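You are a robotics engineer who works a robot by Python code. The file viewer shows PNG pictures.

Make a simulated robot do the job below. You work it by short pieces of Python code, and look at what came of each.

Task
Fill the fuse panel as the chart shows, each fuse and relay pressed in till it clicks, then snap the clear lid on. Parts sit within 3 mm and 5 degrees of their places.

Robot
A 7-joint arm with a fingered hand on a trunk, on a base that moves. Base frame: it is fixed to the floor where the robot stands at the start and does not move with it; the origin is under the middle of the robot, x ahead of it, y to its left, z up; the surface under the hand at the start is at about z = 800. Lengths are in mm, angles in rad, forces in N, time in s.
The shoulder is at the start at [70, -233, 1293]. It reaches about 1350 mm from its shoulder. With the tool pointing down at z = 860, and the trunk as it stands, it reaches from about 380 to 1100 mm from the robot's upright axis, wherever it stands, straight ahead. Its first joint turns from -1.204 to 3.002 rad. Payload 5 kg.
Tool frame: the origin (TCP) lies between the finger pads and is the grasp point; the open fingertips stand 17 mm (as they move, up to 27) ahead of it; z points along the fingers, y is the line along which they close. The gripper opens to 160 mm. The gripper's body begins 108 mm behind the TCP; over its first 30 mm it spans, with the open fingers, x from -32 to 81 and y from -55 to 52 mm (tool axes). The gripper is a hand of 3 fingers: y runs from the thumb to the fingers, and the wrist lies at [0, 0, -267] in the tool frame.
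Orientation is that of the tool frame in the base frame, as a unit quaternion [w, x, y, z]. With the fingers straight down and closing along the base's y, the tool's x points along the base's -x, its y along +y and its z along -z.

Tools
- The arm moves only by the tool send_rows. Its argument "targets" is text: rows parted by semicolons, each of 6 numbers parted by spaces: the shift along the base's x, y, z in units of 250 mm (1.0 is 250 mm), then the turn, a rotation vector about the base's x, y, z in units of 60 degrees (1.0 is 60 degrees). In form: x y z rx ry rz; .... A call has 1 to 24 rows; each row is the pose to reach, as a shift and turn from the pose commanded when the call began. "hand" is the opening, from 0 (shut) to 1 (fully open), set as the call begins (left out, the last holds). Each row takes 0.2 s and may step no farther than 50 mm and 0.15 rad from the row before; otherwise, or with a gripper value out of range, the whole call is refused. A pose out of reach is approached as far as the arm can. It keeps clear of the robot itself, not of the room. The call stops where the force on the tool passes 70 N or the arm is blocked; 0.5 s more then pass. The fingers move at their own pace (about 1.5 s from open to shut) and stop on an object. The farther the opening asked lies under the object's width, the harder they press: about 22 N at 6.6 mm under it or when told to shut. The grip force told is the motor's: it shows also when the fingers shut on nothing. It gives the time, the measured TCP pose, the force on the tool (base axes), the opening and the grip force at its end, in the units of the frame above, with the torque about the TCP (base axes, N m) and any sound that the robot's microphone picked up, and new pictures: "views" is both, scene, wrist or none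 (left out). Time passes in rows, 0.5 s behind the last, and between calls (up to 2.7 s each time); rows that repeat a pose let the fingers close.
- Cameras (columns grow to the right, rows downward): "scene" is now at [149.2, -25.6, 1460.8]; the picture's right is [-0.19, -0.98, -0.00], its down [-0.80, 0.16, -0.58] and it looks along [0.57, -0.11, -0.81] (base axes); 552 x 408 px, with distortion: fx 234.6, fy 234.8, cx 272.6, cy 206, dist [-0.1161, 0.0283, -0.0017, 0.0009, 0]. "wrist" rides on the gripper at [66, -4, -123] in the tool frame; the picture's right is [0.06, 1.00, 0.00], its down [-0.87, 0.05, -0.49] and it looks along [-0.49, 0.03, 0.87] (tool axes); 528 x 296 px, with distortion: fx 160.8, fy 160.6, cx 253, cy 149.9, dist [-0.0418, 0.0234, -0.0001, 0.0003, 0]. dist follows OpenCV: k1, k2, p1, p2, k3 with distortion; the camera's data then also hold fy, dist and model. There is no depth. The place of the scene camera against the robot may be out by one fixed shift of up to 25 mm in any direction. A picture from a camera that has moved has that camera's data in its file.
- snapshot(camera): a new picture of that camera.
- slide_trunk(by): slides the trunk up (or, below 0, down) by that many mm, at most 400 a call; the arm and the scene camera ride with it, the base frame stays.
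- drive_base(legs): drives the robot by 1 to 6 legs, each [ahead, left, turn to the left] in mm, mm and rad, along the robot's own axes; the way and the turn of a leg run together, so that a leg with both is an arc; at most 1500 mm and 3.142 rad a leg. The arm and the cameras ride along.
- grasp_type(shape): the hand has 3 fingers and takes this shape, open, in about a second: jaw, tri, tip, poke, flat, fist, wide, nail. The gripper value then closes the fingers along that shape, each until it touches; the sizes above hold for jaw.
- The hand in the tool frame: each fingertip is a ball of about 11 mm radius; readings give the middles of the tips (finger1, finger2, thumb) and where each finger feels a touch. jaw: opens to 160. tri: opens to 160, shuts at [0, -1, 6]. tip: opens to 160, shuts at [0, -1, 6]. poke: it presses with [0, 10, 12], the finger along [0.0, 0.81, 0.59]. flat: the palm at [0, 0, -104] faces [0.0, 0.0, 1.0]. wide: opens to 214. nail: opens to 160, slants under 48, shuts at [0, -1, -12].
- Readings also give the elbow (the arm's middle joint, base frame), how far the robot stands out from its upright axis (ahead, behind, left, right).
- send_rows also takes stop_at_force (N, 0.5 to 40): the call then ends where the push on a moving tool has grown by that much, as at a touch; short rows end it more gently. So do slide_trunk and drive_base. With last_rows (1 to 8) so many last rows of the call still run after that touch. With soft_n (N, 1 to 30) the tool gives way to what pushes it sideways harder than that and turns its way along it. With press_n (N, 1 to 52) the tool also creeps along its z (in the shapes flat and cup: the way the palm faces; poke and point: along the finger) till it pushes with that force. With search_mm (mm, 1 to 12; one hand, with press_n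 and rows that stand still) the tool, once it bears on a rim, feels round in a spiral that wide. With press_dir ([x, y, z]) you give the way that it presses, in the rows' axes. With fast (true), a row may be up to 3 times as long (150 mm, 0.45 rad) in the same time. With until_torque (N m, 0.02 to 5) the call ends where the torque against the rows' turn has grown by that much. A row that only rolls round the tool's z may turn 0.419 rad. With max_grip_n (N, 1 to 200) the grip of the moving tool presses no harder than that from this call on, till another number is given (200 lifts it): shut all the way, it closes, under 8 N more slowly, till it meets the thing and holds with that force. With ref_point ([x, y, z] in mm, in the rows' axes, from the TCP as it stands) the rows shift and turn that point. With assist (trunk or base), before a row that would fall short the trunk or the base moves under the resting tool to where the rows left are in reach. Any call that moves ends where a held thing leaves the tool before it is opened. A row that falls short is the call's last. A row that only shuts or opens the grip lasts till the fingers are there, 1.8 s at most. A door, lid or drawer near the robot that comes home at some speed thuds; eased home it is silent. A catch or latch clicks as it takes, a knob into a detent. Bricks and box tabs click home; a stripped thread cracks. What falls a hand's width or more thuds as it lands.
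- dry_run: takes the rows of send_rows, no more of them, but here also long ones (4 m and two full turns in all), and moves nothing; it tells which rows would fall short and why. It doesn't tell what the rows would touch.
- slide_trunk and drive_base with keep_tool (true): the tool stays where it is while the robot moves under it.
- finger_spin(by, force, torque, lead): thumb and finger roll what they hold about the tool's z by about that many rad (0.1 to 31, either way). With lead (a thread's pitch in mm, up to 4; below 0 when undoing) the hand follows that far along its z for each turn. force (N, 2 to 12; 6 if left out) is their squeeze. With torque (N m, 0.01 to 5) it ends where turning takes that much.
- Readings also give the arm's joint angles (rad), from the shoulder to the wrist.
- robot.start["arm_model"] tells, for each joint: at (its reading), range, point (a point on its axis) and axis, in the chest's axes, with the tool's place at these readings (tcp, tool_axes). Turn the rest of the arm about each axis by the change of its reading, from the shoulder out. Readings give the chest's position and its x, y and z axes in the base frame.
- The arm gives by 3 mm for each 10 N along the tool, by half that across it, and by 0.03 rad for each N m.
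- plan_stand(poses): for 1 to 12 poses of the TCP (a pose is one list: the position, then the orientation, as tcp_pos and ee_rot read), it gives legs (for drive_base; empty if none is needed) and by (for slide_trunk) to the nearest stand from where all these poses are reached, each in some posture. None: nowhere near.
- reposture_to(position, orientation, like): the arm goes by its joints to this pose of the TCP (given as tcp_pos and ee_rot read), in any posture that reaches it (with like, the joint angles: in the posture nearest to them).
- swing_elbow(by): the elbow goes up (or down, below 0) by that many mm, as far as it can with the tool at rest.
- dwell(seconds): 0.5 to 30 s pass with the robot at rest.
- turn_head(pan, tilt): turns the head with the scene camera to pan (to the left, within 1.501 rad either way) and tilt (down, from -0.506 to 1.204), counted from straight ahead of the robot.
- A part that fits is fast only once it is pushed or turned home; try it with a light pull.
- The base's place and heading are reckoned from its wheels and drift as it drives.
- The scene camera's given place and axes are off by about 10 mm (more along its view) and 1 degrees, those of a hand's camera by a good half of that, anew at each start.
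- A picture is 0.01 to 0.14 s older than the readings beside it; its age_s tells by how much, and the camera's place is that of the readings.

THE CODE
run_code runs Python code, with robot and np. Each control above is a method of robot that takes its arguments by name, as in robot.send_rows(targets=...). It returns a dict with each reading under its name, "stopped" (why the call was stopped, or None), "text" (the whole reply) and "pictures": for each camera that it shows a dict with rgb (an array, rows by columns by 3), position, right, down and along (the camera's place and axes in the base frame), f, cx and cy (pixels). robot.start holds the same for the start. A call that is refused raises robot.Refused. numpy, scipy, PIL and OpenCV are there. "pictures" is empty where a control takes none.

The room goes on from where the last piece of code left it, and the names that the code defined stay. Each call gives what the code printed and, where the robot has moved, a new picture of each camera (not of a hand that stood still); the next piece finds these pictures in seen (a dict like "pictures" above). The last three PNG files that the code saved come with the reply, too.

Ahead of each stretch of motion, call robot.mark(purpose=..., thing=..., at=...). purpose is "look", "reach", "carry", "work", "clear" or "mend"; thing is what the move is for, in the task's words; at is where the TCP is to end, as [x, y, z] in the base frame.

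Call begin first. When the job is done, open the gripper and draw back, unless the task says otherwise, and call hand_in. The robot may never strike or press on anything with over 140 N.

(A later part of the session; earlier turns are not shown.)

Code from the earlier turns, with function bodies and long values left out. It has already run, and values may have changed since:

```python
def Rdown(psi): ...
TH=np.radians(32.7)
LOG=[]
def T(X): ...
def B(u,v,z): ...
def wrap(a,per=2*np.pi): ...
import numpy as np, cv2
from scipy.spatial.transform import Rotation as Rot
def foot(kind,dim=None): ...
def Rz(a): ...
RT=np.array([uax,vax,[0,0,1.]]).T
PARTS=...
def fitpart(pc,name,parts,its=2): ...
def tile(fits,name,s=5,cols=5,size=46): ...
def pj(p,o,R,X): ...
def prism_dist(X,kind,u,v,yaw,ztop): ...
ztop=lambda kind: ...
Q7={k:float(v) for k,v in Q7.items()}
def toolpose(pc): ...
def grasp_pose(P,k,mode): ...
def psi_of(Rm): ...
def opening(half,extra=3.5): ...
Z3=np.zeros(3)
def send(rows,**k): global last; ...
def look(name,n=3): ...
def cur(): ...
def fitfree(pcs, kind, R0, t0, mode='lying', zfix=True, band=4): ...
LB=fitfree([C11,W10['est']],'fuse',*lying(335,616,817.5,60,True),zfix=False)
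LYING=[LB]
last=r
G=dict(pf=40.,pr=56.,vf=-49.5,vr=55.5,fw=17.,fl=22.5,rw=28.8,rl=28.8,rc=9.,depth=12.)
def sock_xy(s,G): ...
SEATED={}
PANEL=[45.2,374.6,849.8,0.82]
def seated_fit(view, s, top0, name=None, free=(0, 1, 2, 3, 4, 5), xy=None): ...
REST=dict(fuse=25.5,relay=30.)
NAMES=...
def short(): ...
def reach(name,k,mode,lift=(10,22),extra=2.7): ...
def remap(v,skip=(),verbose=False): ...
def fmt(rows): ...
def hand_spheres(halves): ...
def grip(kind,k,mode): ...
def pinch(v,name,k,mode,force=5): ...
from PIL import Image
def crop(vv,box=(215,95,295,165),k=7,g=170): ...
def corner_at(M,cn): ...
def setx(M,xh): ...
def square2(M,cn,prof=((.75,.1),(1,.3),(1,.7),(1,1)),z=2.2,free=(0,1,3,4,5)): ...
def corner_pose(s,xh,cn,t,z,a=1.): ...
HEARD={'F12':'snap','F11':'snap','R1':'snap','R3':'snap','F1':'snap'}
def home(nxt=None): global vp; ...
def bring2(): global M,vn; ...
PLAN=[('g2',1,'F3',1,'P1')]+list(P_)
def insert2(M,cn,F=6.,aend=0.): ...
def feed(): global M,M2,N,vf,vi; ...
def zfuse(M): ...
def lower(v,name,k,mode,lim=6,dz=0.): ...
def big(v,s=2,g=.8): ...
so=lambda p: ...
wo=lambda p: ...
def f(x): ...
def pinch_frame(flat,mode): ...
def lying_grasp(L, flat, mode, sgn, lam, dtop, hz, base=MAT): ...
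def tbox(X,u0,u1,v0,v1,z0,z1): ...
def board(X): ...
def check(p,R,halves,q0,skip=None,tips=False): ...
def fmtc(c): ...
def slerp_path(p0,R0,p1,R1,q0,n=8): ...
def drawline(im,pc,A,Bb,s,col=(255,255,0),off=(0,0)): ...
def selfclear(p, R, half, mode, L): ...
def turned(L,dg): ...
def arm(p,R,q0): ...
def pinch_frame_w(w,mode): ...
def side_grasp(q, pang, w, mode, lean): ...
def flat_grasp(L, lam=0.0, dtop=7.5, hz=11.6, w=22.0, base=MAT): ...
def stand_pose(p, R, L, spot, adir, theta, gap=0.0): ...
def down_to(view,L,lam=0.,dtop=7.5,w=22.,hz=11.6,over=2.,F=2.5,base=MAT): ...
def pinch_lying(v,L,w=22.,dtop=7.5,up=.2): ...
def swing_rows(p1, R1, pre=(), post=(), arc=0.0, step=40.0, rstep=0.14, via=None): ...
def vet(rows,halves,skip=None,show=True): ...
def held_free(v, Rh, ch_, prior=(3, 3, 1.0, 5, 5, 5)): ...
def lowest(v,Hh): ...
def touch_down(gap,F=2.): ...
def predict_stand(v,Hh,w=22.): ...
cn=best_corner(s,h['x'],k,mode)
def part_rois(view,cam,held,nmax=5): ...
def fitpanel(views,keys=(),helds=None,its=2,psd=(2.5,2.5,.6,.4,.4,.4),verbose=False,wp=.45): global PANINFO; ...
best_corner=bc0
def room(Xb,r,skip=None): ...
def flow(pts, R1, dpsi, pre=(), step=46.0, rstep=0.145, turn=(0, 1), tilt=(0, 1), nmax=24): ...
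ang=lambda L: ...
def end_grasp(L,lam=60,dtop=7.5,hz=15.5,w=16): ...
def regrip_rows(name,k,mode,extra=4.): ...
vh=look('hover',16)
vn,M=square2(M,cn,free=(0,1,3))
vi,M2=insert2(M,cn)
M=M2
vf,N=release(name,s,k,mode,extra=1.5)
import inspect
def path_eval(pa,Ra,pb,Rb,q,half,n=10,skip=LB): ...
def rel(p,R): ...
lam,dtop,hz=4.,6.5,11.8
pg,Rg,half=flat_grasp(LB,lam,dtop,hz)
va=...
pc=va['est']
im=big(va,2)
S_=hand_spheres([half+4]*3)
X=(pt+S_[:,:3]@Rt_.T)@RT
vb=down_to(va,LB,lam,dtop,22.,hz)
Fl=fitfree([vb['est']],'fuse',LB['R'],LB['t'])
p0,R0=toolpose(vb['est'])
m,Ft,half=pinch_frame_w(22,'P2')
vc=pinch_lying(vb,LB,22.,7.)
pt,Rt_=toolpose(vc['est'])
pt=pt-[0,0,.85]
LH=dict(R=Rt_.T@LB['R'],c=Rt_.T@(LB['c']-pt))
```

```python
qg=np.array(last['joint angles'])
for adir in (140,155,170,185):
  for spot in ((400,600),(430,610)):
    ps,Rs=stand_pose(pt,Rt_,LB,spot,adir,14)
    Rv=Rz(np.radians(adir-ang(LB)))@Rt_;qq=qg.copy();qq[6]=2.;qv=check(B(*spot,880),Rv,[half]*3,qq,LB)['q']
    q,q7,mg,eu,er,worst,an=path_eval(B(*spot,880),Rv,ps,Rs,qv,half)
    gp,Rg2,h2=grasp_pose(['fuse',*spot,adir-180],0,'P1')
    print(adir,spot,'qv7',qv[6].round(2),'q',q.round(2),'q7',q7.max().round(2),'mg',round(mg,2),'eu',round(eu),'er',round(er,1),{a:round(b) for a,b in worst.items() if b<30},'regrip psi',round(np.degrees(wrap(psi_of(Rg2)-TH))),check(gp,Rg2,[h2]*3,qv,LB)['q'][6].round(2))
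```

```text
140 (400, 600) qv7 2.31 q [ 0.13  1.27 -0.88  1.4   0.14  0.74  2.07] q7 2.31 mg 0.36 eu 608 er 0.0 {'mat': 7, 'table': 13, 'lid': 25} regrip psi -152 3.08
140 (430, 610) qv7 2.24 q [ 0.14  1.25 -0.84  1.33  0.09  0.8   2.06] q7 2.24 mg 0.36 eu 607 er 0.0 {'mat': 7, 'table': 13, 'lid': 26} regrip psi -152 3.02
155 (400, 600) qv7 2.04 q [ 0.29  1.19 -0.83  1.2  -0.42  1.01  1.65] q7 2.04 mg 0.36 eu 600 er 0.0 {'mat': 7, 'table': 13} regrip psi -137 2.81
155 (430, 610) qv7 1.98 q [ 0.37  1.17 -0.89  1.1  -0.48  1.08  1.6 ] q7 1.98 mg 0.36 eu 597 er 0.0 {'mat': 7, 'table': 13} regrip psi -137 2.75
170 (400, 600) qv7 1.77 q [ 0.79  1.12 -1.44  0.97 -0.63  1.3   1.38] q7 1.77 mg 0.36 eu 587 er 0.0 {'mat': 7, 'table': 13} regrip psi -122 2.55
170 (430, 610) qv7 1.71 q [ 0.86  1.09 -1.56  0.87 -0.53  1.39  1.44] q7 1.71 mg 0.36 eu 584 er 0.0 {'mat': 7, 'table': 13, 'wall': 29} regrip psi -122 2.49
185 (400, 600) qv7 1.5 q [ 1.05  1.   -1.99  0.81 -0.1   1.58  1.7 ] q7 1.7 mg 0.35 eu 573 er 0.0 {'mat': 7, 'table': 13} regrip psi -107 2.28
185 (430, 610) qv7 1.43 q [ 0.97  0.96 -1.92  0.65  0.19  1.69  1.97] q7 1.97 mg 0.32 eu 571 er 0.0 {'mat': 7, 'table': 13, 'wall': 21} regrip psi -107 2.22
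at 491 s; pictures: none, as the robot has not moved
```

```python
print(Q7);qs=np.array([l['joint angles'] for l in LOG if 'joint angles' in l]);print(qs.min(0),qs.max(0))
print([p for p in PLAN])
Rpan=RT@Rz(np.radians(PANEL[3]));P0=B(*PANEL[:3])
for k_,mode_ in ((0,'P1'),(0,'P2'),(2,'P1'),(2,'P2')):
    xh=grip('fuse',k_,mode_)[0];cn_=best_corner('F14',xh,k_,mode_)
    p,R=corner_pose('F14',xh,cn_,0,0,0);p1=P0+Rpan@p;R1=Rpan@R
    c=check(p1,R1,[18]*3,np.array([1.215,1.077,-1.744,2.283,-1.25,-0.405,2.7]))
    print(k_,mode_,T(p1).round(),'psi',round(np.degrees(wrap(psi_of(R1)-TH))),c['q'].round(2))
```

```text
{'y1': 0.5223489513296377, 'g1': 0.42856086635481394, 'g2': 0.47777744118492627, 'p1': 0.479456711917751, 'b1': 0.560850987633853, 'p2': 0.4655338811807514, 'p3': 0.37637287072743536, 'b2': 0.3271767075179701, 'V': 0.39394469452352116, 'b3': 0.25212601712104626, 'g3': 0.21108601584527698, 'r2': 0.1587146135877912, 'W1': 0.17923634280660838, 'W2': 0.0408013239950797, 'O2': -0.021903096786155776, 'r1': 0.26208871434516334, 'b4': 0.19527184592500713, 'O1': 0.1995662762638401, 'y2': 0.05940186886984285, 'F1': 1.7709288198698947, 'F8': 1.6658299895808133, 'F2': 1.6833851369808561, 'F9': 1.585967104134011, 'F3': 1.5838822338054628, 'F10': 1.4968738397071597, 'F4': 1.474062362982234, 'F11': 1.3998414361177254, 'F5': 1.3564261309941315, 'F12': 1.2966289368831863, 'F6': 1.2340921681022579, 'F13': 1.1893299101587163, 'F7': 1.1103872939040702, 'F14': 1.0801640485363762, 'R1': 1.5466718347265687, 'R2': 1.441310255094788, 'R3': 1.3228621531536022, 'R4': 1.1945776731378372, 'R5': 1.0603624146303945}
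[ 0.72  0.29 -2.35  0.85 -1.39 -0.61 -2.69] [ 1.62  1.38 -1.36  2.41  0.67  1.06  2.85]
[('g2', 1, 'F3', 1, 'P1'), ('b2', 2, 'F10', 2, 'P1', -93, 68, 9, 9), ('O1', 3, 'R2', 3, 'P1', 158, 161, 9, 9), ('b4', 2, 'F4', 2, 'P2', 170, 112, 9, 9), ('W2', 2, 'R5', 2, 'P1', 118, 71, 9, 9), ('O2', 1, 'R4', 1, 'P1', 129, -19, 9, 9), ('r2', 0, 'F9', 0, 'P2', 38, -68, 9, 9), ('y2', 2, 'F5', 2, 'P2', -103, 112, 9, 9), ('p1', 2, 'F6', 2, 'P2', 101, 112, 9, 9), ('r1', 2, 'F7', 2, 'P2', 98, 112, 3.2, 9)]
corner clearances {(1, 1): -0.3, (1, -1): 0.6, (-1, 1): -0.2, (-1, -1): 0.3} -> (-1, -1)
0 P1 [172. 373. 880.] psi -111 [ 1.36  1.14 -1.93  2.27 -1.18 -0.42  3.02]
corner clearances {(1, 1): -1.6, (1, -1): -1.6, (-1, 1): -5.2, (-1, -1): -5.1} -> (1, -1)
0 P2 [158. 373. 880.] psi -67 [ 1.37  1.1  -1.96  2.27 -1.18 -0.42  2.28]
corner clearances {(1, 1): -1.8, (1, -1): -1.8, (-1, 1): -5.3, (-1, -1): -5.3} -> (1, -1)
2 P1 [158. 378. 880.] psi 69 [ 1.38  1.1  -1.96  2.26 -1.18 -0.42 -0.08]
corner clearances {(1, 1): 0.6, (1, -1): -0.4, (-1, 1): -0.0, (-1, -1): -0.1} -> (1, 1)
2 P2 [172. 378. 880.] psi 113 [ 1.36  1.13 -1.93  2.26 -1.18 -0.41 -0.9 ]
at 491 s; pictures: none, as the robot has not moved
```

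```python
p0,R0=cur();R0=R0.as_matrix();y0=psi_of(R0)
for psi_end in (-111,-121,-131,-141):
    ys=np.radians(np.linspace(171,psi_end,9))[1:]+TH
    pts=[(380,610,880),(400,600,880),(400,600,880),(400,600,880),(400,600,880),(380,520,912),(280,420,912),(172,373,880)]
    rows=[rel(B(*p),Rdown(y).as_matrix()) for p,y in zip(pts,ys)]
    dr=robot.dry_run(targets=fmt(rows));print(psi_end,dr['text'].split('\n')[0][:400])
```

```text
-111 every row is in reach
-121 would fall short: row 8 (row 8: joint 5, 7 at its end (1 is at the shoulder); short by 18.0 mm and 0.105 rad; another posture of the arm reaches the last pose; with assist the robot looks for a place from which the rows are in reach)
-131 would fall short: row 8 (row 8: joint 7 at its end (1 is at the shoulder); short by 42.0 mm and 0.244 rad; another posture of the arm reaches the last pose; with assist the robot looks for a place from which the rows are in reach)
-141 every row is in reach
at 491 s; pictures: scene, wrist
```

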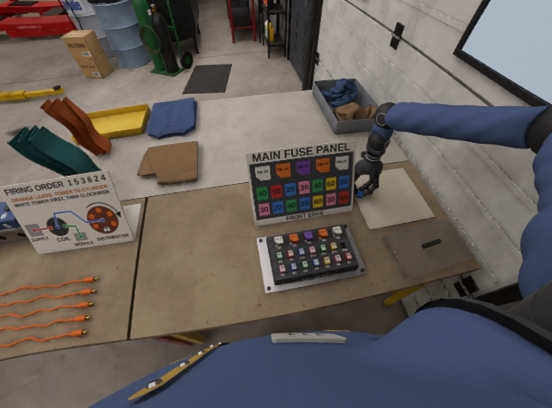

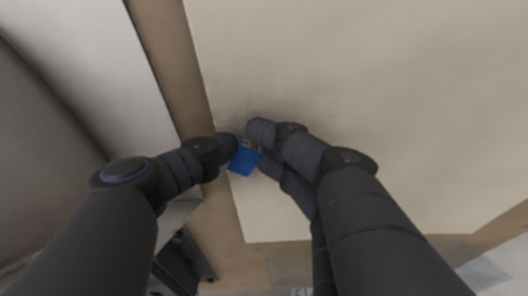

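```python
adir,spot=162,(415,600)
ps,Rs=stand_pose(pt,Rt_,LB,spot,adir,14)
dtot=np.radians(adir-ang(LB)-360);d1=np.radians(-165)
R1=Rz(d1)@R0
rows,fast=flow([[375,618,868],[405,606,880],[420,600,884]],R1,d1,pre=[(0,0,7),(5,-1,17)],turn=(.03,1),rstep=.148)
print(len(rows),fast,np.degrees(dtot));ok=vet(rows,[7,half,half],LB)
if ok and not fast:
    robot.mark(purpose='mend',thing='blue 20 A fuse: stand it on its foot',at=ps.tolist())
    r=send(rows);short();print(last['fingertips'])
    vm=look('mid',3);Hh=held_free(vm,LH['R'],LH['c']);print(Hh['x'])
```

```text
23 True -252.11116089181226
23 rows; clearances {'mat': 6, 'table': 12, 'board': 2} joint margin 0.31 elbow u 573 err 0.0 | every row is in reach
at 491 s; pictures: scene, wrist
```

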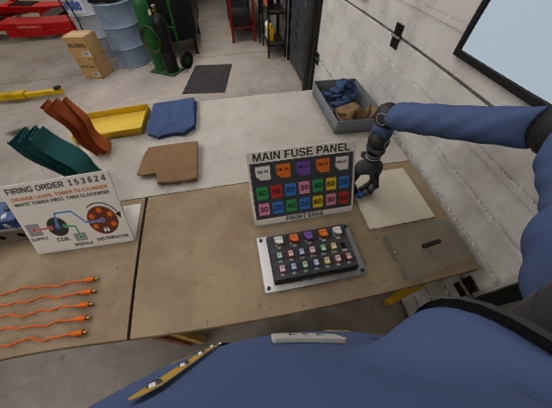

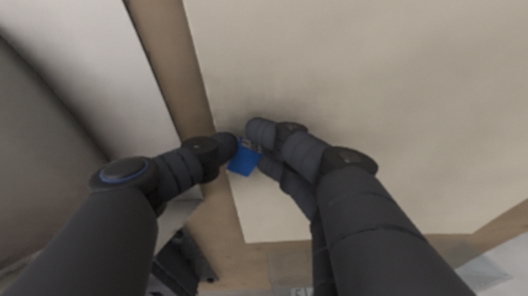

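```python
from scipy.interpolate import PchipInterpolator
a=T(p0);n=22
dps=np.minimum(.146,.146*np.minimum((np.arange(n)+.6)/2.5,(n-np.arange(n)-.1)/2.));cy=-np.cumsum(dps)
cs=PchipInterpolator([0,.2,.5,1],np.array([a+[5,-1,17],[378,618,866],[405,606,880],[420,600,884]]))
rows=[(RT@np.array(d,float),Z3) for d in [(0,0,7),(5,-1,17)]]+[(RT@cs((i+1)/n)-p0,Rot.from_rotvec([0,0,cy[i]]).as_rotvec()) for i in range(n)]
print(np.degrees(cy[-1]));ok=vet(rows,[7,half,half],LB)
if ok:
    robot.mark(purpose='mend',thing='blue 20 A fuse: stand it on its foot',at=ps.tolist())
    r=send(rows);short();print(last['fingertips'])
    vm=look('mid',3);Hh=held_free(vm,LH['R'],LH['c']);print(Hh['x'])
```

```text
-169.64592764469512
24 rows; clearances {'mat': 6, 'table': 12, 'board': 2} joint margin 0.31 elbow u 573 err 0.0 | every row is in reach
t 496.5 stop  uvz [419.89 599.23 883.75] psi 1.8 F [-0.3  0.2  0.2] w 11.8 gf 4.9 q7 0.346 elbow u 574 heard None touch [None, [-11.8, 11.2, 6.3], [-3.8, -9.9, 4.9]]
[[15.2, 7.3, 4.7], [-14.7, 19.2, 7.6], [0.7, -19.3, 4.1]]
[ 0.23 -0.64  0.83  3.63  0.52 -1.84]
at 496 s; pictures: scene, wrist, b.png
```

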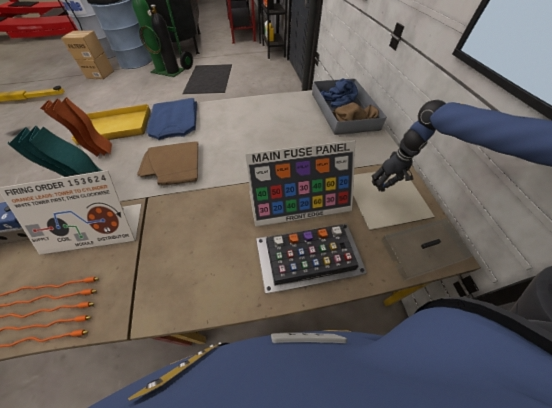

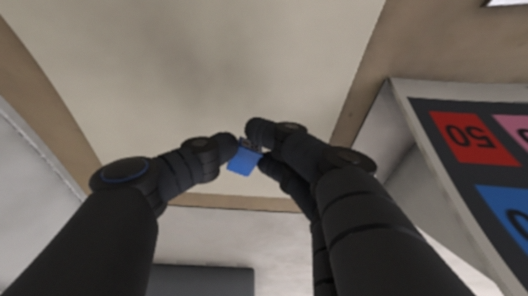

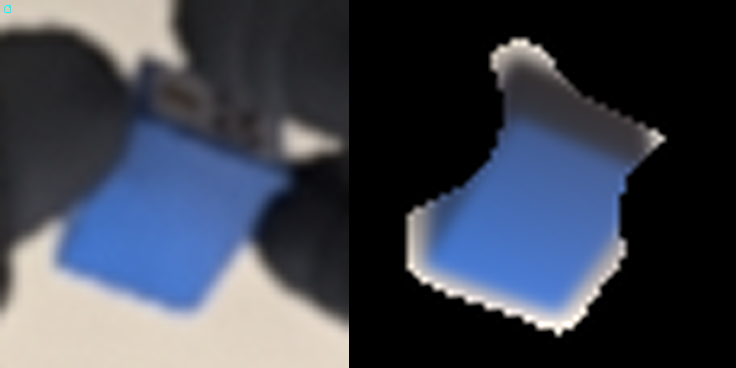

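```python
rows=swing_rows(ps+[0,0,10],Rs,arc=10.);ok=vet(rows,[7,half,half],LB)
if ok:
    r=send(rows);short();print(last['fingertips'],last['joint angles'])
    vs=look('stand',4);Hh=held_free(vs,Hh['R'],Hh['c']);print(Hh['x']);gap=lowest(vs,Hh);print(predict_stand(vs,Hh))
```

```text
15 rows; clearances {'mat': 16, 'table': 22} joint margin 0.35 elbow u 572 err 0.0 | every row is in reach
t 500.3 stop  uvz [420.17 594.31 852.55] psi -102.0 F [0.6 0.3 0.6] w 11.7 gf 4.9 q7 1.197 elbow u 551 heard None touch [None, [-12.4, 11.3, 6.2], [-4.4, -9.3, 5.4]]
[[15.2, 7.3, 4.7], [-14.7, 19.2, 7.6], [0.7, -19.3, 4.1]] [0.447, 1.11, -0.813, 1.014, -0.972, 1.066, 1.197]
[-0.89 -0.17  1.86  1.56 -1.77 -0.68]
lean 17.6 across 0.8 along 17.5 foot over mat 7.3
(array([418.09, 601.03]), np.float64(76.613655159307))
at 500 s; pictures: scene, wrist, b.png
```

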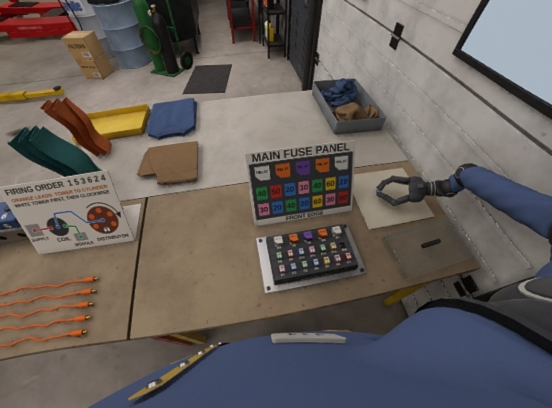

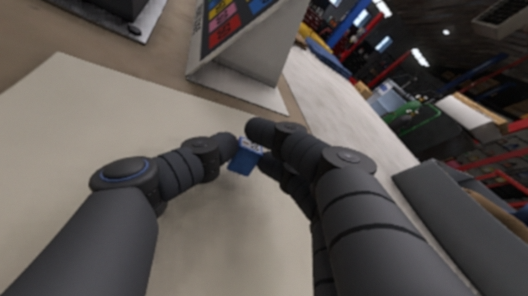

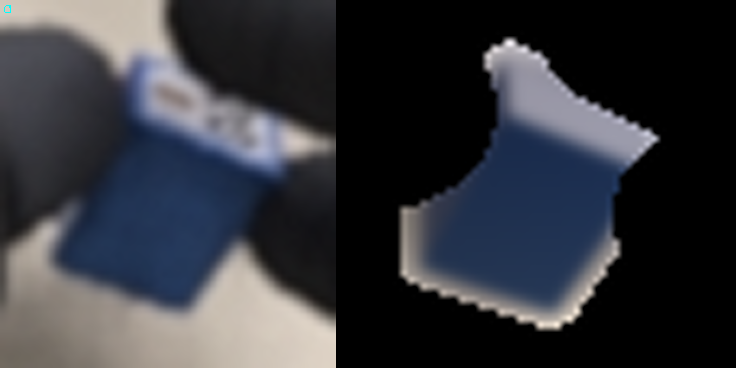

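```python
vt=touch_down(gap+1.5)
Hh2=held_free(vt,Hh['R'],Hh['c']);print(Hh2['x']);lowest(vt,Hh2);uv,pang=predict_stand(vt,Hh2);print(uv,pang,last['fingertips'])
```

```text
t 502.2 stop  uvz [420.64 594.57 840.33] psi -101.8 F [-0.4 -0.1  1.4] w 11.3 gf 4.9 q7 1.176 elbow u 547 heard None touch [None, [-12.3, 10.7, 5.6], [-3.8, -8.9, 4.6]]
[ 1.29  0.81 -2.06  0.63  3.1   3.69]
lean 14.9 across -3.0 along 14.6 foot over mat -2.8
[418.12 598.94] 77.46247590737008 [[15.2, 7.3, 4.7], [-14.7, 19.2, 7.6], [-0.1, -17.9, 3.7]]
at 502 s; pictures: scene, wrist, b.png
```

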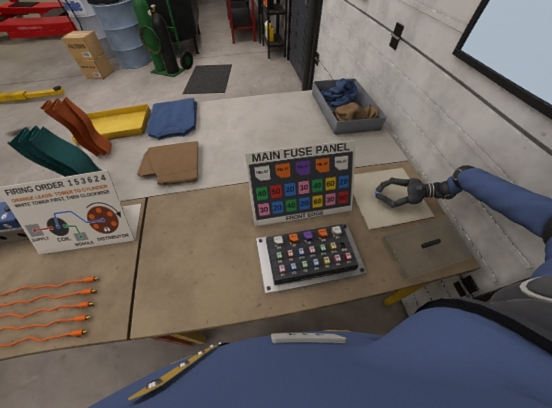

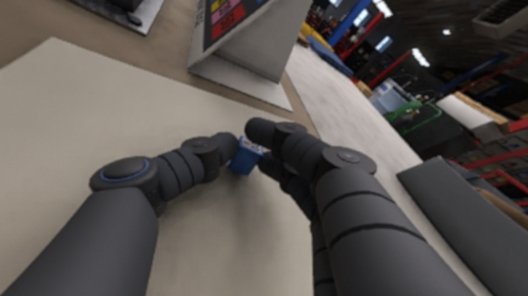

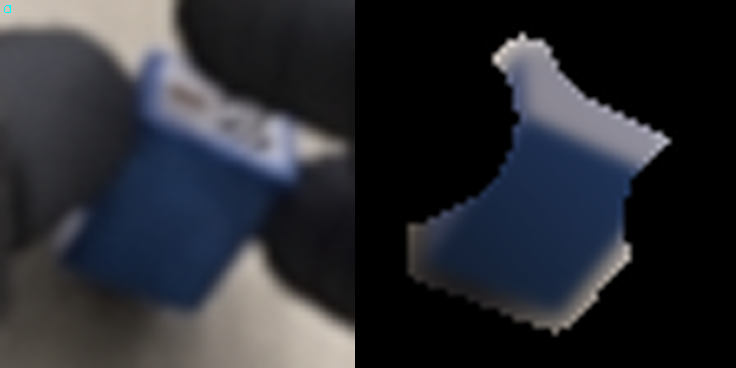

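```python
PARTS['b1']=['fuse',*uv,pang-90]
r=send([(Z3,Z3)]*2,hand=opening(half,5));short()
vo=look('open',4);Fp=fitpart(vo['est'],'b1',{'b1':PARTS['b1']});print(Fp['P'],Fp['rms']);tile({'a':Fp},'b.png',8,1)
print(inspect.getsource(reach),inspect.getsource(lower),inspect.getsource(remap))
```

```text
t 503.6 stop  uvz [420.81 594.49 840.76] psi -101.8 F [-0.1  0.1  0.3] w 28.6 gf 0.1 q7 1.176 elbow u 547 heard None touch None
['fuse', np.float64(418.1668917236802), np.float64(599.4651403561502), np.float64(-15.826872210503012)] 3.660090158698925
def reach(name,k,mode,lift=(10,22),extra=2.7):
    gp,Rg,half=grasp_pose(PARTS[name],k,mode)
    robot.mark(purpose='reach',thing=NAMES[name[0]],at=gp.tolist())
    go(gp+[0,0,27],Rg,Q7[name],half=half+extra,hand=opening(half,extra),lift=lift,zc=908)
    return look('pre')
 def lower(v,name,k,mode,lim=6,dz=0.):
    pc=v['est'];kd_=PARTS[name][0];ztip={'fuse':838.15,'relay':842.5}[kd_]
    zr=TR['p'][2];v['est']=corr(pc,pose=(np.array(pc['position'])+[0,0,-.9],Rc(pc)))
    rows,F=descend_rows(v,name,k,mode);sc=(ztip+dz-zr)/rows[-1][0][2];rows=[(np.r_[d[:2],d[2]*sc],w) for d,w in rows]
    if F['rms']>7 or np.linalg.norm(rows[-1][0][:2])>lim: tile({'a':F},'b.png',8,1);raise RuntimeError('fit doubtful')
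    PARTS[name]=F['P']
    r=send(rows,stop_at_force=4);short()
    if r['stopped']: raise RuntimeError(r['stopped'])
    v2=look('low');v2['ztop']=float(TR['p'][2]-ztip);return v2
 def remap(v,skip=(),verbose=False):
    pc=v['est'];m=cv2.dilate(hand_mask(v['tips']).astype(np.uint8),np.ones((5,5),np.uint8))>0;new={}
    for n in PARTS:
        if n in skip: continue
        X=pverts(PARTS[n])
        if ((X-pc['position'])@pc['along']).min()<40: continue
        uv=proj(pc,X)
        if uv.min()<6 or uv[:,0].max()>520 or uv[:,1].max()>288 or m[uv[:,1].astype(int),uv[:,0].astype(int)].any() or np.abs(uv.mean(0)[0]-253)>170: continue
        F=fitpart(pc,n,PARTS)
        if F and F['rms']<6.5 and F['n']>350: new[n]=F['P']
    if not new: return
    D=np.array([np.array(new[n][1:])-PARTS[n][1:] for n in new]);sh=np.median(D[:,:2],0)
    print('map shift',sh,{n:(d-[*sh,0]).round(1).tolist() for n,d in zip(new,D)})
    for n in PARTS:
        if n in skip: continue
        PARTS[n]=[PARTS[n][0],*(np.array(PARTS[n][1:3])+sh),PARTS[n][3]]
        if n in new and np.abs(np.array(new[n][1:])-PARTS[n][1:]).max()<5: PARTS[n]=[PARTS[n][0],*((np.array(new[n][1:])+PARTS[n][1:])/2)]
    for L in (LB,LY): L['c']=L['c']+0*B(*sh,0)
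at 504 s; pictures: scene, wrist, b.png
```

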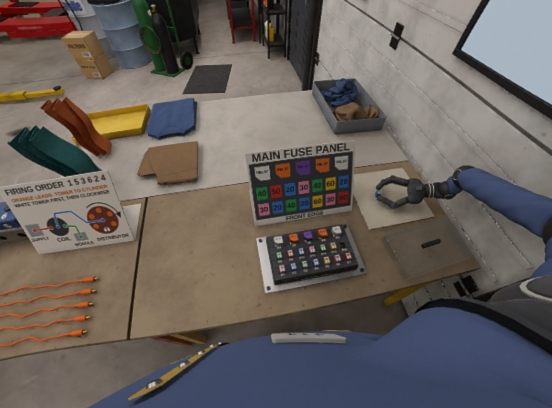

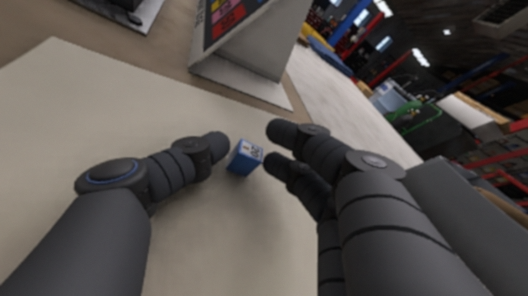

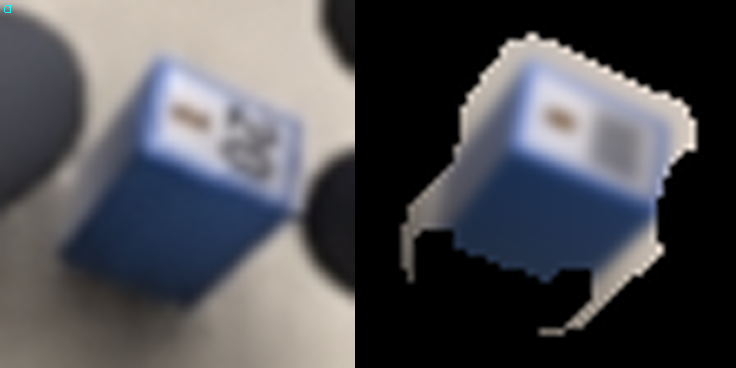

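```python
PARTS['b1']=Fp['P'];LYING.clear();name,k,s,mode,kd='b1',2,'F14','P2','fuse'
gp,Rg,half=grasp_pose(PARTS[name],k,mode)
rows,fast=flow([T(gp)+[2,-2,52],T(gp)+[0,0,48],T(gp)+[0,0,27]],Rg,np.pi,pre=[(0,0,9),(0,0,24)],turn=(.08,.97),tilt=(0,.55))
p0,R0=cur();S_=hand_spheres([half+5]*3);P=PARTS[name]
print(fast,'room to the fuse',[round(float((prism_dist((p0+d-[0,0,.85]+(Rot.from_rotvec(w)*R0).apply(S_[:,:3]))@RT,*P,ztop('fuse'))-S_[:,3]).min()),1) for d,w in rows])
ok=vet(rows,[half+5]*3)
q=np.array(last['joint angles'])
for d,w in rows:
    q=check(p0+d,(Rot.from_rotvec(w)*R0).as_matrix(),[20]*3,q)['q'];print(q.round(2))
```

```text
True room to the fuse [4.5, 9.4, 10.8, 14.0, 16.4, 17.3, 18.8, 21.9, 26.6, 31.6, 35.7, 34.4, 32.3, 29.8, 26.6, 23.5, 21.0, 19.0, 17.2, 15.2, 13.4, 12.6]
22 rows; clearances {'mat': 13, 'table': 19} joint margin 0.3 elbow u 595 err 0.0 | every row is in reach
[ 0.54  1.17 -1.08  1.06 -0.6   1.17  1.47]
[ 0.53  1.19 -1.07  1.1  -0.58  1.16  1.51]
[ 0.54  1.2  -1.08  1.12 -0.58  1.13  1.51]
[ 0.56  1.23 -1.1   1.16 -0.6   1.06  1.52]
[ 0.62  1.27 -1.14  1.24 -0.64  0.94  1.47]
[ 0.7   1.31 -1.2   1.31 -0.7   0.79  1.34]
[ 0.8   1.33 -1.26  1.38 -0.78  0.63  1.2 ]
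[ 0.92  1.33 -1.35  1.45 -0.86  0.46  1.04]
[ 1.05  1.32 -1.45  1.5  -0.94  0.3   0.88]
[ 1.17  1.29 -1.56  1.54 -1.02  0.16  0.71]
[ 1.29  1.26 -1.67  1.56 -1.08  0.06  0.54]
[ 1.37  1.21 -1.77  1.58 -1.13 -0.02  0.36]
[ 1.42  1.18 -1.84  1.58 -1.16 -0.06  0.16]
[ 1.42  1.17 -1.84  1.58 -1.16 -0.06 -0.08]
[ 1.41  1.17 -1.84  1.57 -1.16 -0.06 -0.31]
[ 1.4   1.17 -1.83  1.57 -1.16 -0.06 -0.53]
[ 1.4   1.17 -1.83  1.57 -1.15 -0.07 -0.74]
[ 1.39  1.17 -1.82  1.56 -1.15 -0.07 -0.93]
[ 1.38  1.17 -1.82  1.56 -1.15 -0.07 -1.09]
[ 1.37  1.17 -1.81  1.56 -1.14 -0.07 -1.23]
[ 1.37  1.16 -1.81  1.55 -1.14 -0.07 -1.29]
[ 1.36  1.16 -1.81  1.55 -1.14 -0.07 -1.29]
at 504 s; pictures: scene, wrist
```

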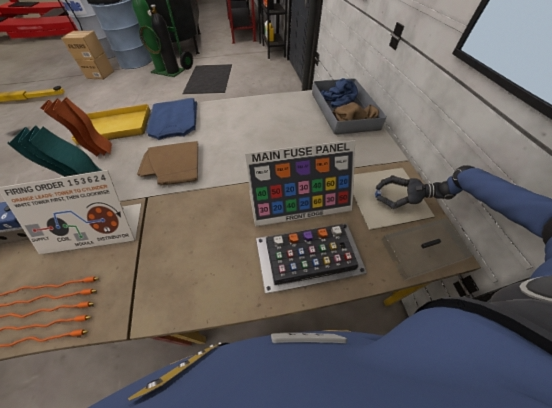

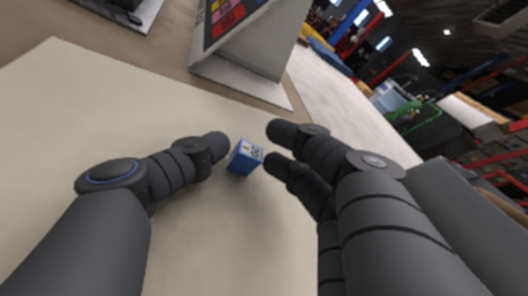

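```python
robot.mark(purpose='reach',thing=NAMES['b'],at=gp.tolist())
r=send(rows,fast=True);short()
va=look('pre')
vb=lower(va,name,k,mode)
vc,h=pinch(vb,name,k,mode)
tile({'a':h},'b.png',8,1)
```

```text
t 509.0 stop  uvz [425.46 599.91 865.51] psi 96.4 F [0.8 0.1 1.3] w 28.6 gf 0.0 q7 -1.337 elbow u 562 heard None touch None
b1 seen at [418.23 601.83 -16.29] rms 3.8 move [ -0.12   2.62 -26.32] turn [-0.26 -0.15 -0.4 ]
t 510.6 stop  uvz [425.45 602.62 837.93] psi 95.9 F [-0.7 -0.   0.8] w 28.6 gf 0.0 q7 -1.346 elbow u 551 heard None touch None
before the pinch off by [ 0.28  0.1  -1.16  0.13] rms 4.9
t 512.1 stop  uvz [425.35 602.75 837.75] psi 95.9 F [-1.8 -0.2 -0.2] w 14.3 gf 0.0 q7 -1.346 elbow u 551 heard None touch None
t 513.1 stop  uvz [425.3  602.88 837.74] psi 95.9 F [-0.3 -0.1  0.1] w 10.9 gf 5.0 q7 -1.346 elbow u 551 heard None touch [None, [-12.4, 11.1, 6.4], [-3.8, -7.5, 5.0]]
held [  -7.02    0.31   -0.36 -204.69    2.41   -0.76] rms 5.8 tips [[15.4, 4.3, 5.0], [-15.0, 18.4, 5.5], [0.4, -19.0, 4.3]]
at 513 s; pictures: scene, wrist, b.png
```

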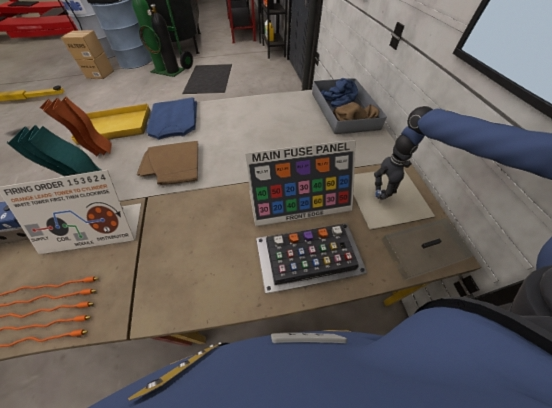

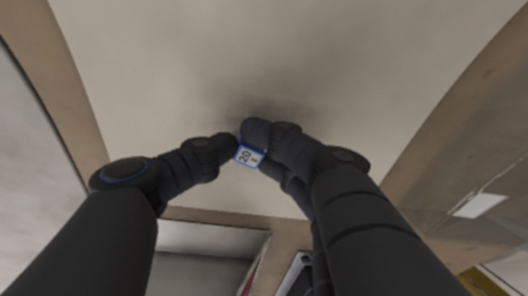

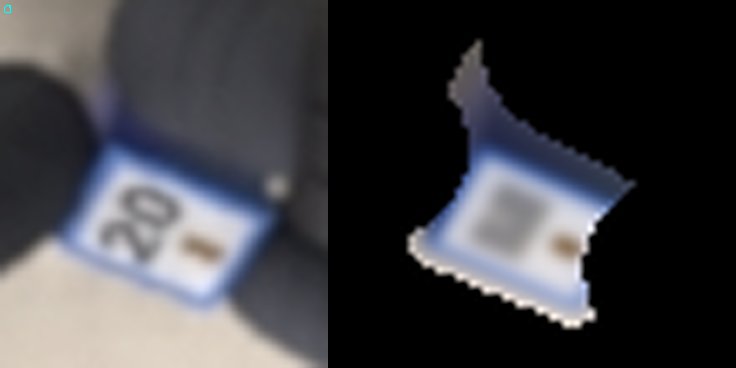

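```python
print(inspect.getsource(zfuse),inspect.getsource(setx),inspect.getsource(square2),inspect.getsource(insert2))
bring2()
```

```text
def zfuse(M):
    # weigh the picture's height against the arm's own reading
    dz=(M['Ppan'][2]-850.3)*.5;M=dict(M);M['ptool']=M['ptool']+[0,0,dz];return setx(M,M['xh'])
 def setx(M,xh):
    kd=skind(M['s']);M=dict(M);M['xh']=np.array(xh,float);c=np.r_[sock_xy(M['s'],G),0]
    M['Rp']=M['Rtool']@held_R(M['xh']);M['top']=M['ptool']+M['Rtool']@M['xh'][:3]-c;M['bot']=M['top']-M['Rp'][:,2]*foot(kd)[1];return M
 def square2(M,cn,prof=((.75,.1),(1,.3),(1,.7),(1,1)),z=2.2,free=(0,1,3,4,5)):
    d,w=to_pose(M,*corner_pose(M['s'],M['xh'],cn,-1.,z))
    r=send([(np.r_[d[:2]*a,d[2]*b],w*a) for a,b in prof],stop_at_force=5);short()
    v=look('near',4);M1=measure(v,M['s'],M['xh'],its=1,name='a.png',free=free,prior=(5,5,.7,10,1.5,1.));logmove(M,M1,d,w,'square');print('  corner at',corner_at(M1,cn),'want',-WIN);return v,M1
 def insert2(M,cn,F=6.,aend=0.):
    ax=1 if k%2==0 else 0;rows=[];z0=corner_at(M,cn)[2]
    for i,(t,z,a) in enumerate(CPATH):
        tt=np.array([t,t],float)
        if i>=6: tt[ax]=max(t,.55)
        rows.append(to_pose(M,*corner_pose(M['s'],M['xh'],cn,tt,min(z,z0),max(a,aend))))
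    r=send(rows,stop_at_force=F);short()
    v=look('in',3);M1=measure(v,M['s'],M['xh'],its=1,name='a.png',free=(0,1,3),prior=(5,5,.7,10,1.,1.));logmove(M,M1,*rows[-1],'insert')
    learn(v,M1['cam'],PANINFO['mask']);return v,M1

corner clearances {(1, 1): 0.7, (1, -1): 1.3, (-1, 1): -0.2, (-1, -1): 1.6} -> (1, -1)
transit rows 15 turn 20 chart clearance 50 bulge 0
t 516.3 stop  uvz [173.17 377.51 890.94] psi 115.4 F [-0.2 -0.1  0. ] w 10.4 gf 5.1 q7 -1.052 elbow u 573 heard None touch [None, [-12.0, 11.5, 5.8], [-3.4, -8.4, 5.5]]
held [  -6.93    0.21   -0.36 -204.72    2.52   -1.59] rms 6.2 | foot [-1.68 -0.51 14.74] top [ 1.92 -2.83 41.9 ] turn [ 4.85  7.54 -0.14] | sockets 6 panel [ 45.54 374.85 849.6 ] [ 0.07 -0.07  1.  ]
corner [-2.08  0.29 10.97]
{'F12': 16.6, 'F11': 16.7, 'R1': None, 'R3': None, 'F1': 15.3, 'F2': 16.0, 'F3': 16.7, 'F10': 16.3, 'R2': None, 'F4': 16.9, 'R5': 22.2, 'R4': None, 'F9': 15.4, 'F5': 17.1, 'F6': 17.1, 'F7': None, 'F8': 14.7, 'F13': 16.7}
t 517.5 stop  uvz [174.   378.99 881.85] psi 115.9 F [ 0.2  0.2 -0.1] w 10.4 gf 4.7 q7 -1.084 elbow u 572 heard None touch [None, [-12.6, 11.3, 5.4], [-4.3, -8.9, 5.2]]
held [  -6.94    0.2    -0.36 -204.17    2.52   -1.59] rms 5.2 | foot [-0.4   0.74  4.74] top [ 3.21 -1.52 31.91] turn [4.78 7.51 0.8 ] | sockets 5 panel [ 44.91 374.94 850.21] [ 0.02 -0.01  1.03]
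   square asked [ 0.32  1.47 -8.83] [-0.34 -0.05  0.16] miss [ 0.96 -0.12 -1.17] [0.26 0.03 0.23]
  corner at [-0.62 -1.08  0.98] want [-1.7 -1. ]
at 518 s; pictures: scene, wrist, b.png, a.png
```

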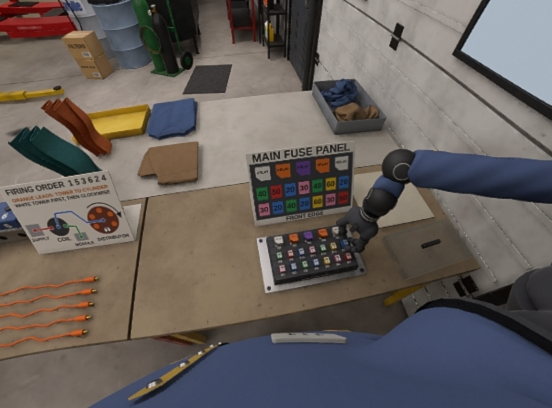

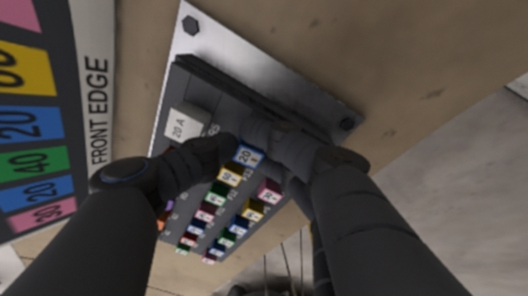

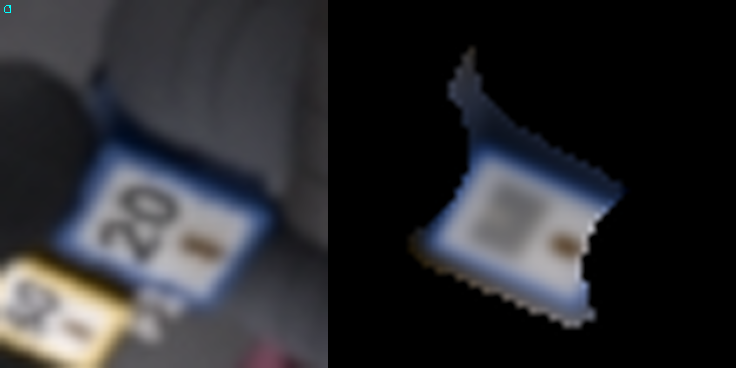

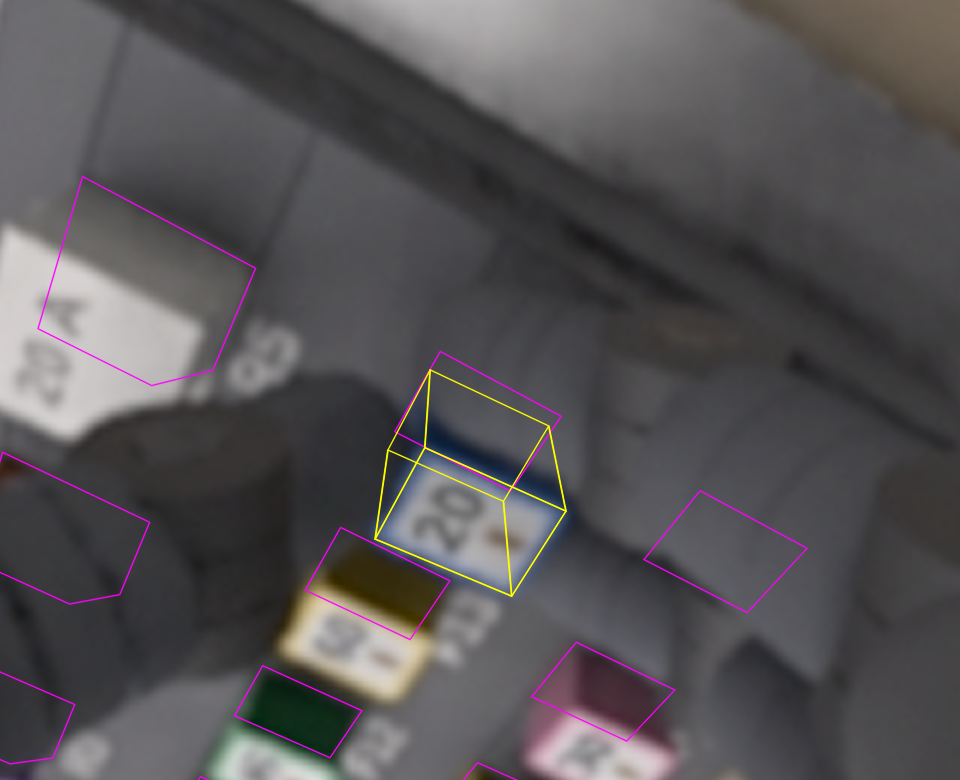

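```python
VP14=[vh,vn]
xm=M['xh'].copy();xm[5]=-.5;M=zfuse(setx(M,xm));print(corner_at(M,cn))
feed()
```

```text
[-0.11 -1.32  0.94]
t 520.2 stop  uvz [170.91 379.56 875.04] psi 115.4 F [1.  0.1 1.5] w 10.1 gf 4.9 q7 -0.904 elbow u 542 heard None touch [None, [-11.9, 10.0, 5.9], [-4.2, -10.4, 4.8]]
held [  -7.64   -0.63   -0.36 -204.19    2.52   -0.5 ] rms 5.2 | foot [-1.48 -0.41 -2.11] top [-1.4  -0.31 25.39] turn [-0.2   0.17  0.07] | sockets 6 panel [ 45.29 374.68 849.88] [ 0.01 -0.09  1.06]
   insert asked [-3.11  0.84 -6.44] [-5.24 -6.52 -0.75] miss [-0.42 -0.22  0.41] [-0.2   0.17  0.11]
label in hand [  -7.04   -0.66   -1.31 -204.07] was [  -6.94    0.2    -0.36 -204.17] 4.02
t 522.2 stop  uvz [171.51 379.55 895.84] psi 115.3 F [ 0.1 -0.3  0.5] w 21.0 gf 0.1 q7 -0.867 elbow u 543 heard None touch None
F14 top at [-1.27  0.48 25.45] sd [0.08 0.08 0.  ] turn [-1.14  3.97 -0.51] rms 4.2 tool [ 5.82  2.81 44.75]
at 522 s; pictures: scene, wrist, a.png, b.png
```

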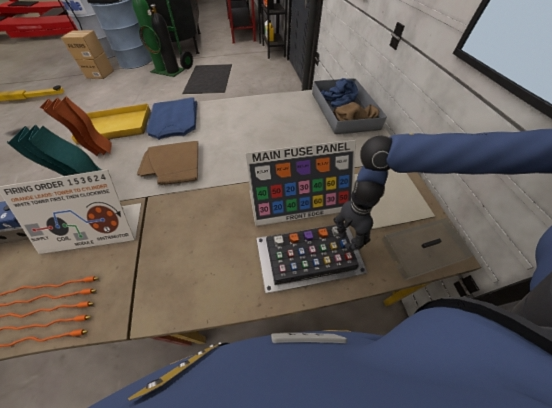

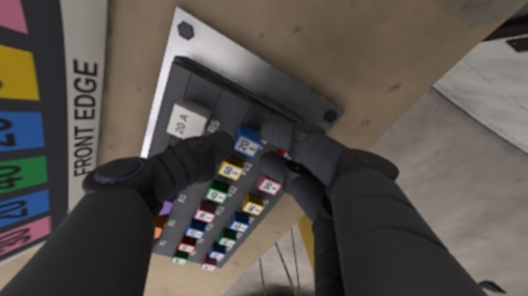

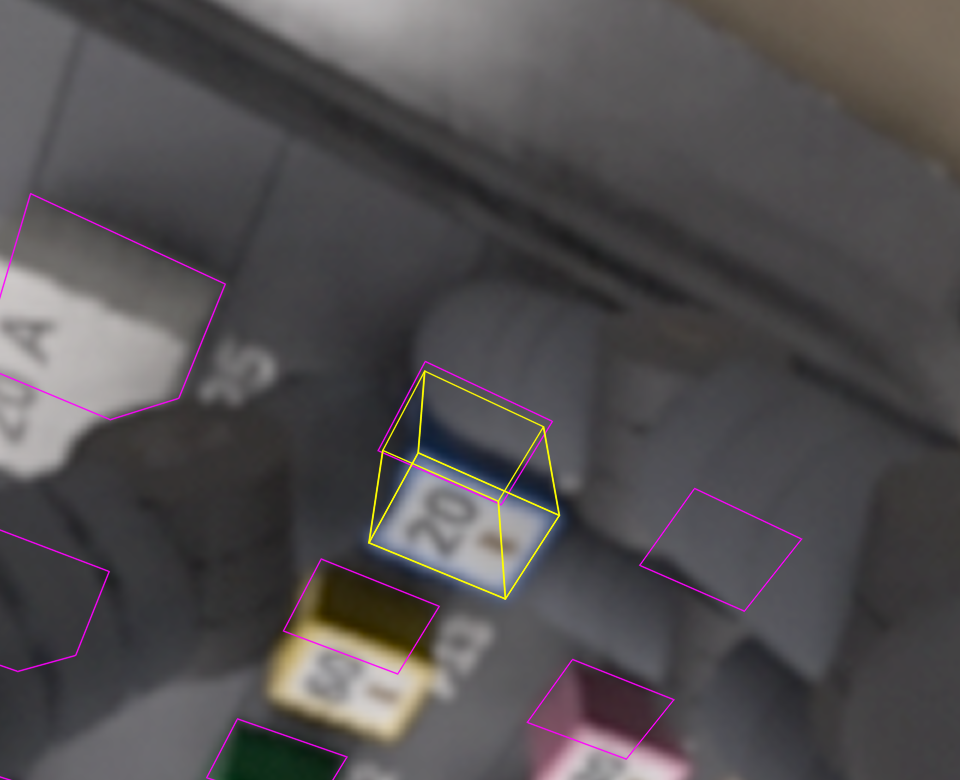

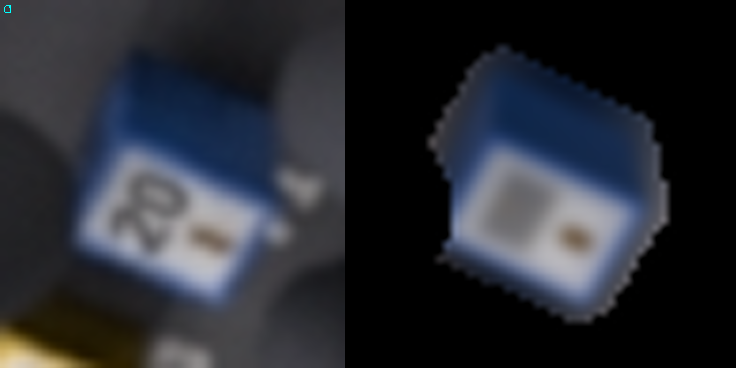

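```python
N2=seated_fit(vf,s,REST[kd],'c.png',free=(0,1,2,3))
cams,_,RO=fitpanel([vf['est']],its=1,verbose=False);o,R=cams[0]
box=(215,105,285,175);k_=12;im=crop(vf,box,k_,110).copy()
c=np.r_[sock_xy(s,G),0];F_,H_=foot('fuse')
for z,col in ((0,(255,0,255)),(25.5,(255,255,0))):
    X=np.c_[F_,np.full(4,z)]+c;uv=(pj(vf,o,R,X)-box[:2]+.5)*k_-.5;cv2.polylines(im,[np.round(uv*16).astype(np.int32)],True,col,1,cv2.LINE_AA,4)
Image.fromarray(im).save('a.png')
```

```text
F14 top at [-0.51  0.9  27.23] sd [0.85 0.09 1.59] turn [-0.    0.   -0.94] rms 4.3 tool [ 5.82  2.81 44.75]
at 522 s; pictures: c.png, a.png
```

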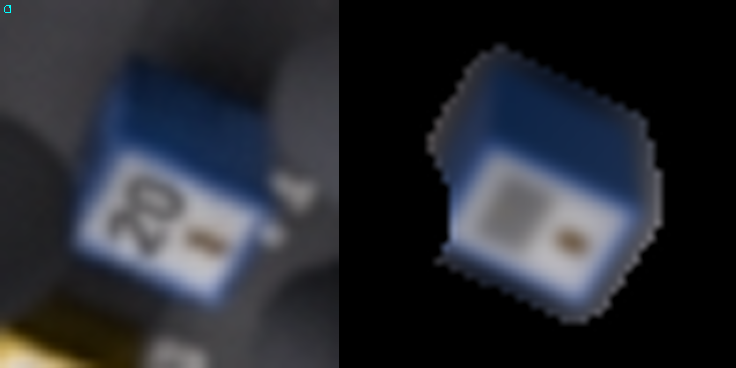

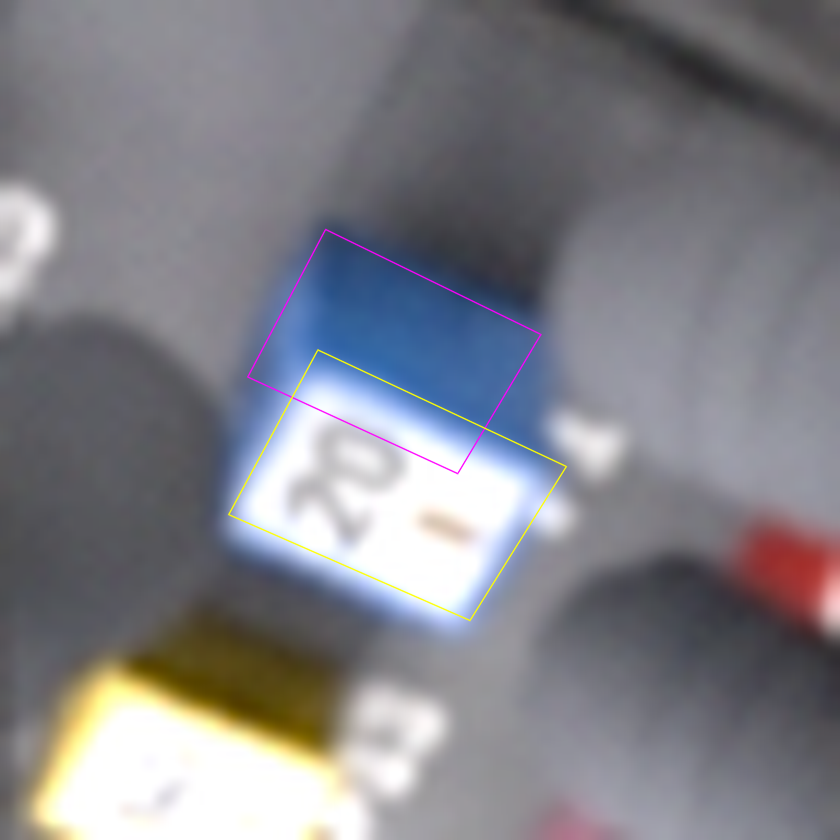

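```python
VP14+=[vi,vf]
home()
print(len(SEATED),HEARD)
```

```text
t 525.4 stop stopped in row 12: the force on the tool changed b uvz [167.83 371.75 884.5 ] psi 115.2 F [0.2 0.7 3.5] w 0.0 gf 5.1 q7 -0.866 elbow u 542 heard snap touch [None, None, [-2.3, -4.3, 11.9]]
  tool over panel 34.4 heard snap tips [[15.0, 7.9, 4.9], [-14.8, 6.1, 5.8], [0.0, -6.3, 4.0]]
19 {'F12': 'snap', 'F11': 'snap', 'R1': 'snap', 'R3': 'snap', 'F1': 'snap', 'F2': 'snap', 'F3': 'snap', 'F10': 'snap', 'R2': 'snap', 'F4': 'snap', 'R5': 'snap', 'R4': 'snap', 'F9': 'snap', 'F5': 'snap', 'F6': 'snap', 'F7': 'snap', 'F8': 'snap', 'F13': 'snap', 'F14': 'snap'}
at 525 s; pictures: scene, wrist
```

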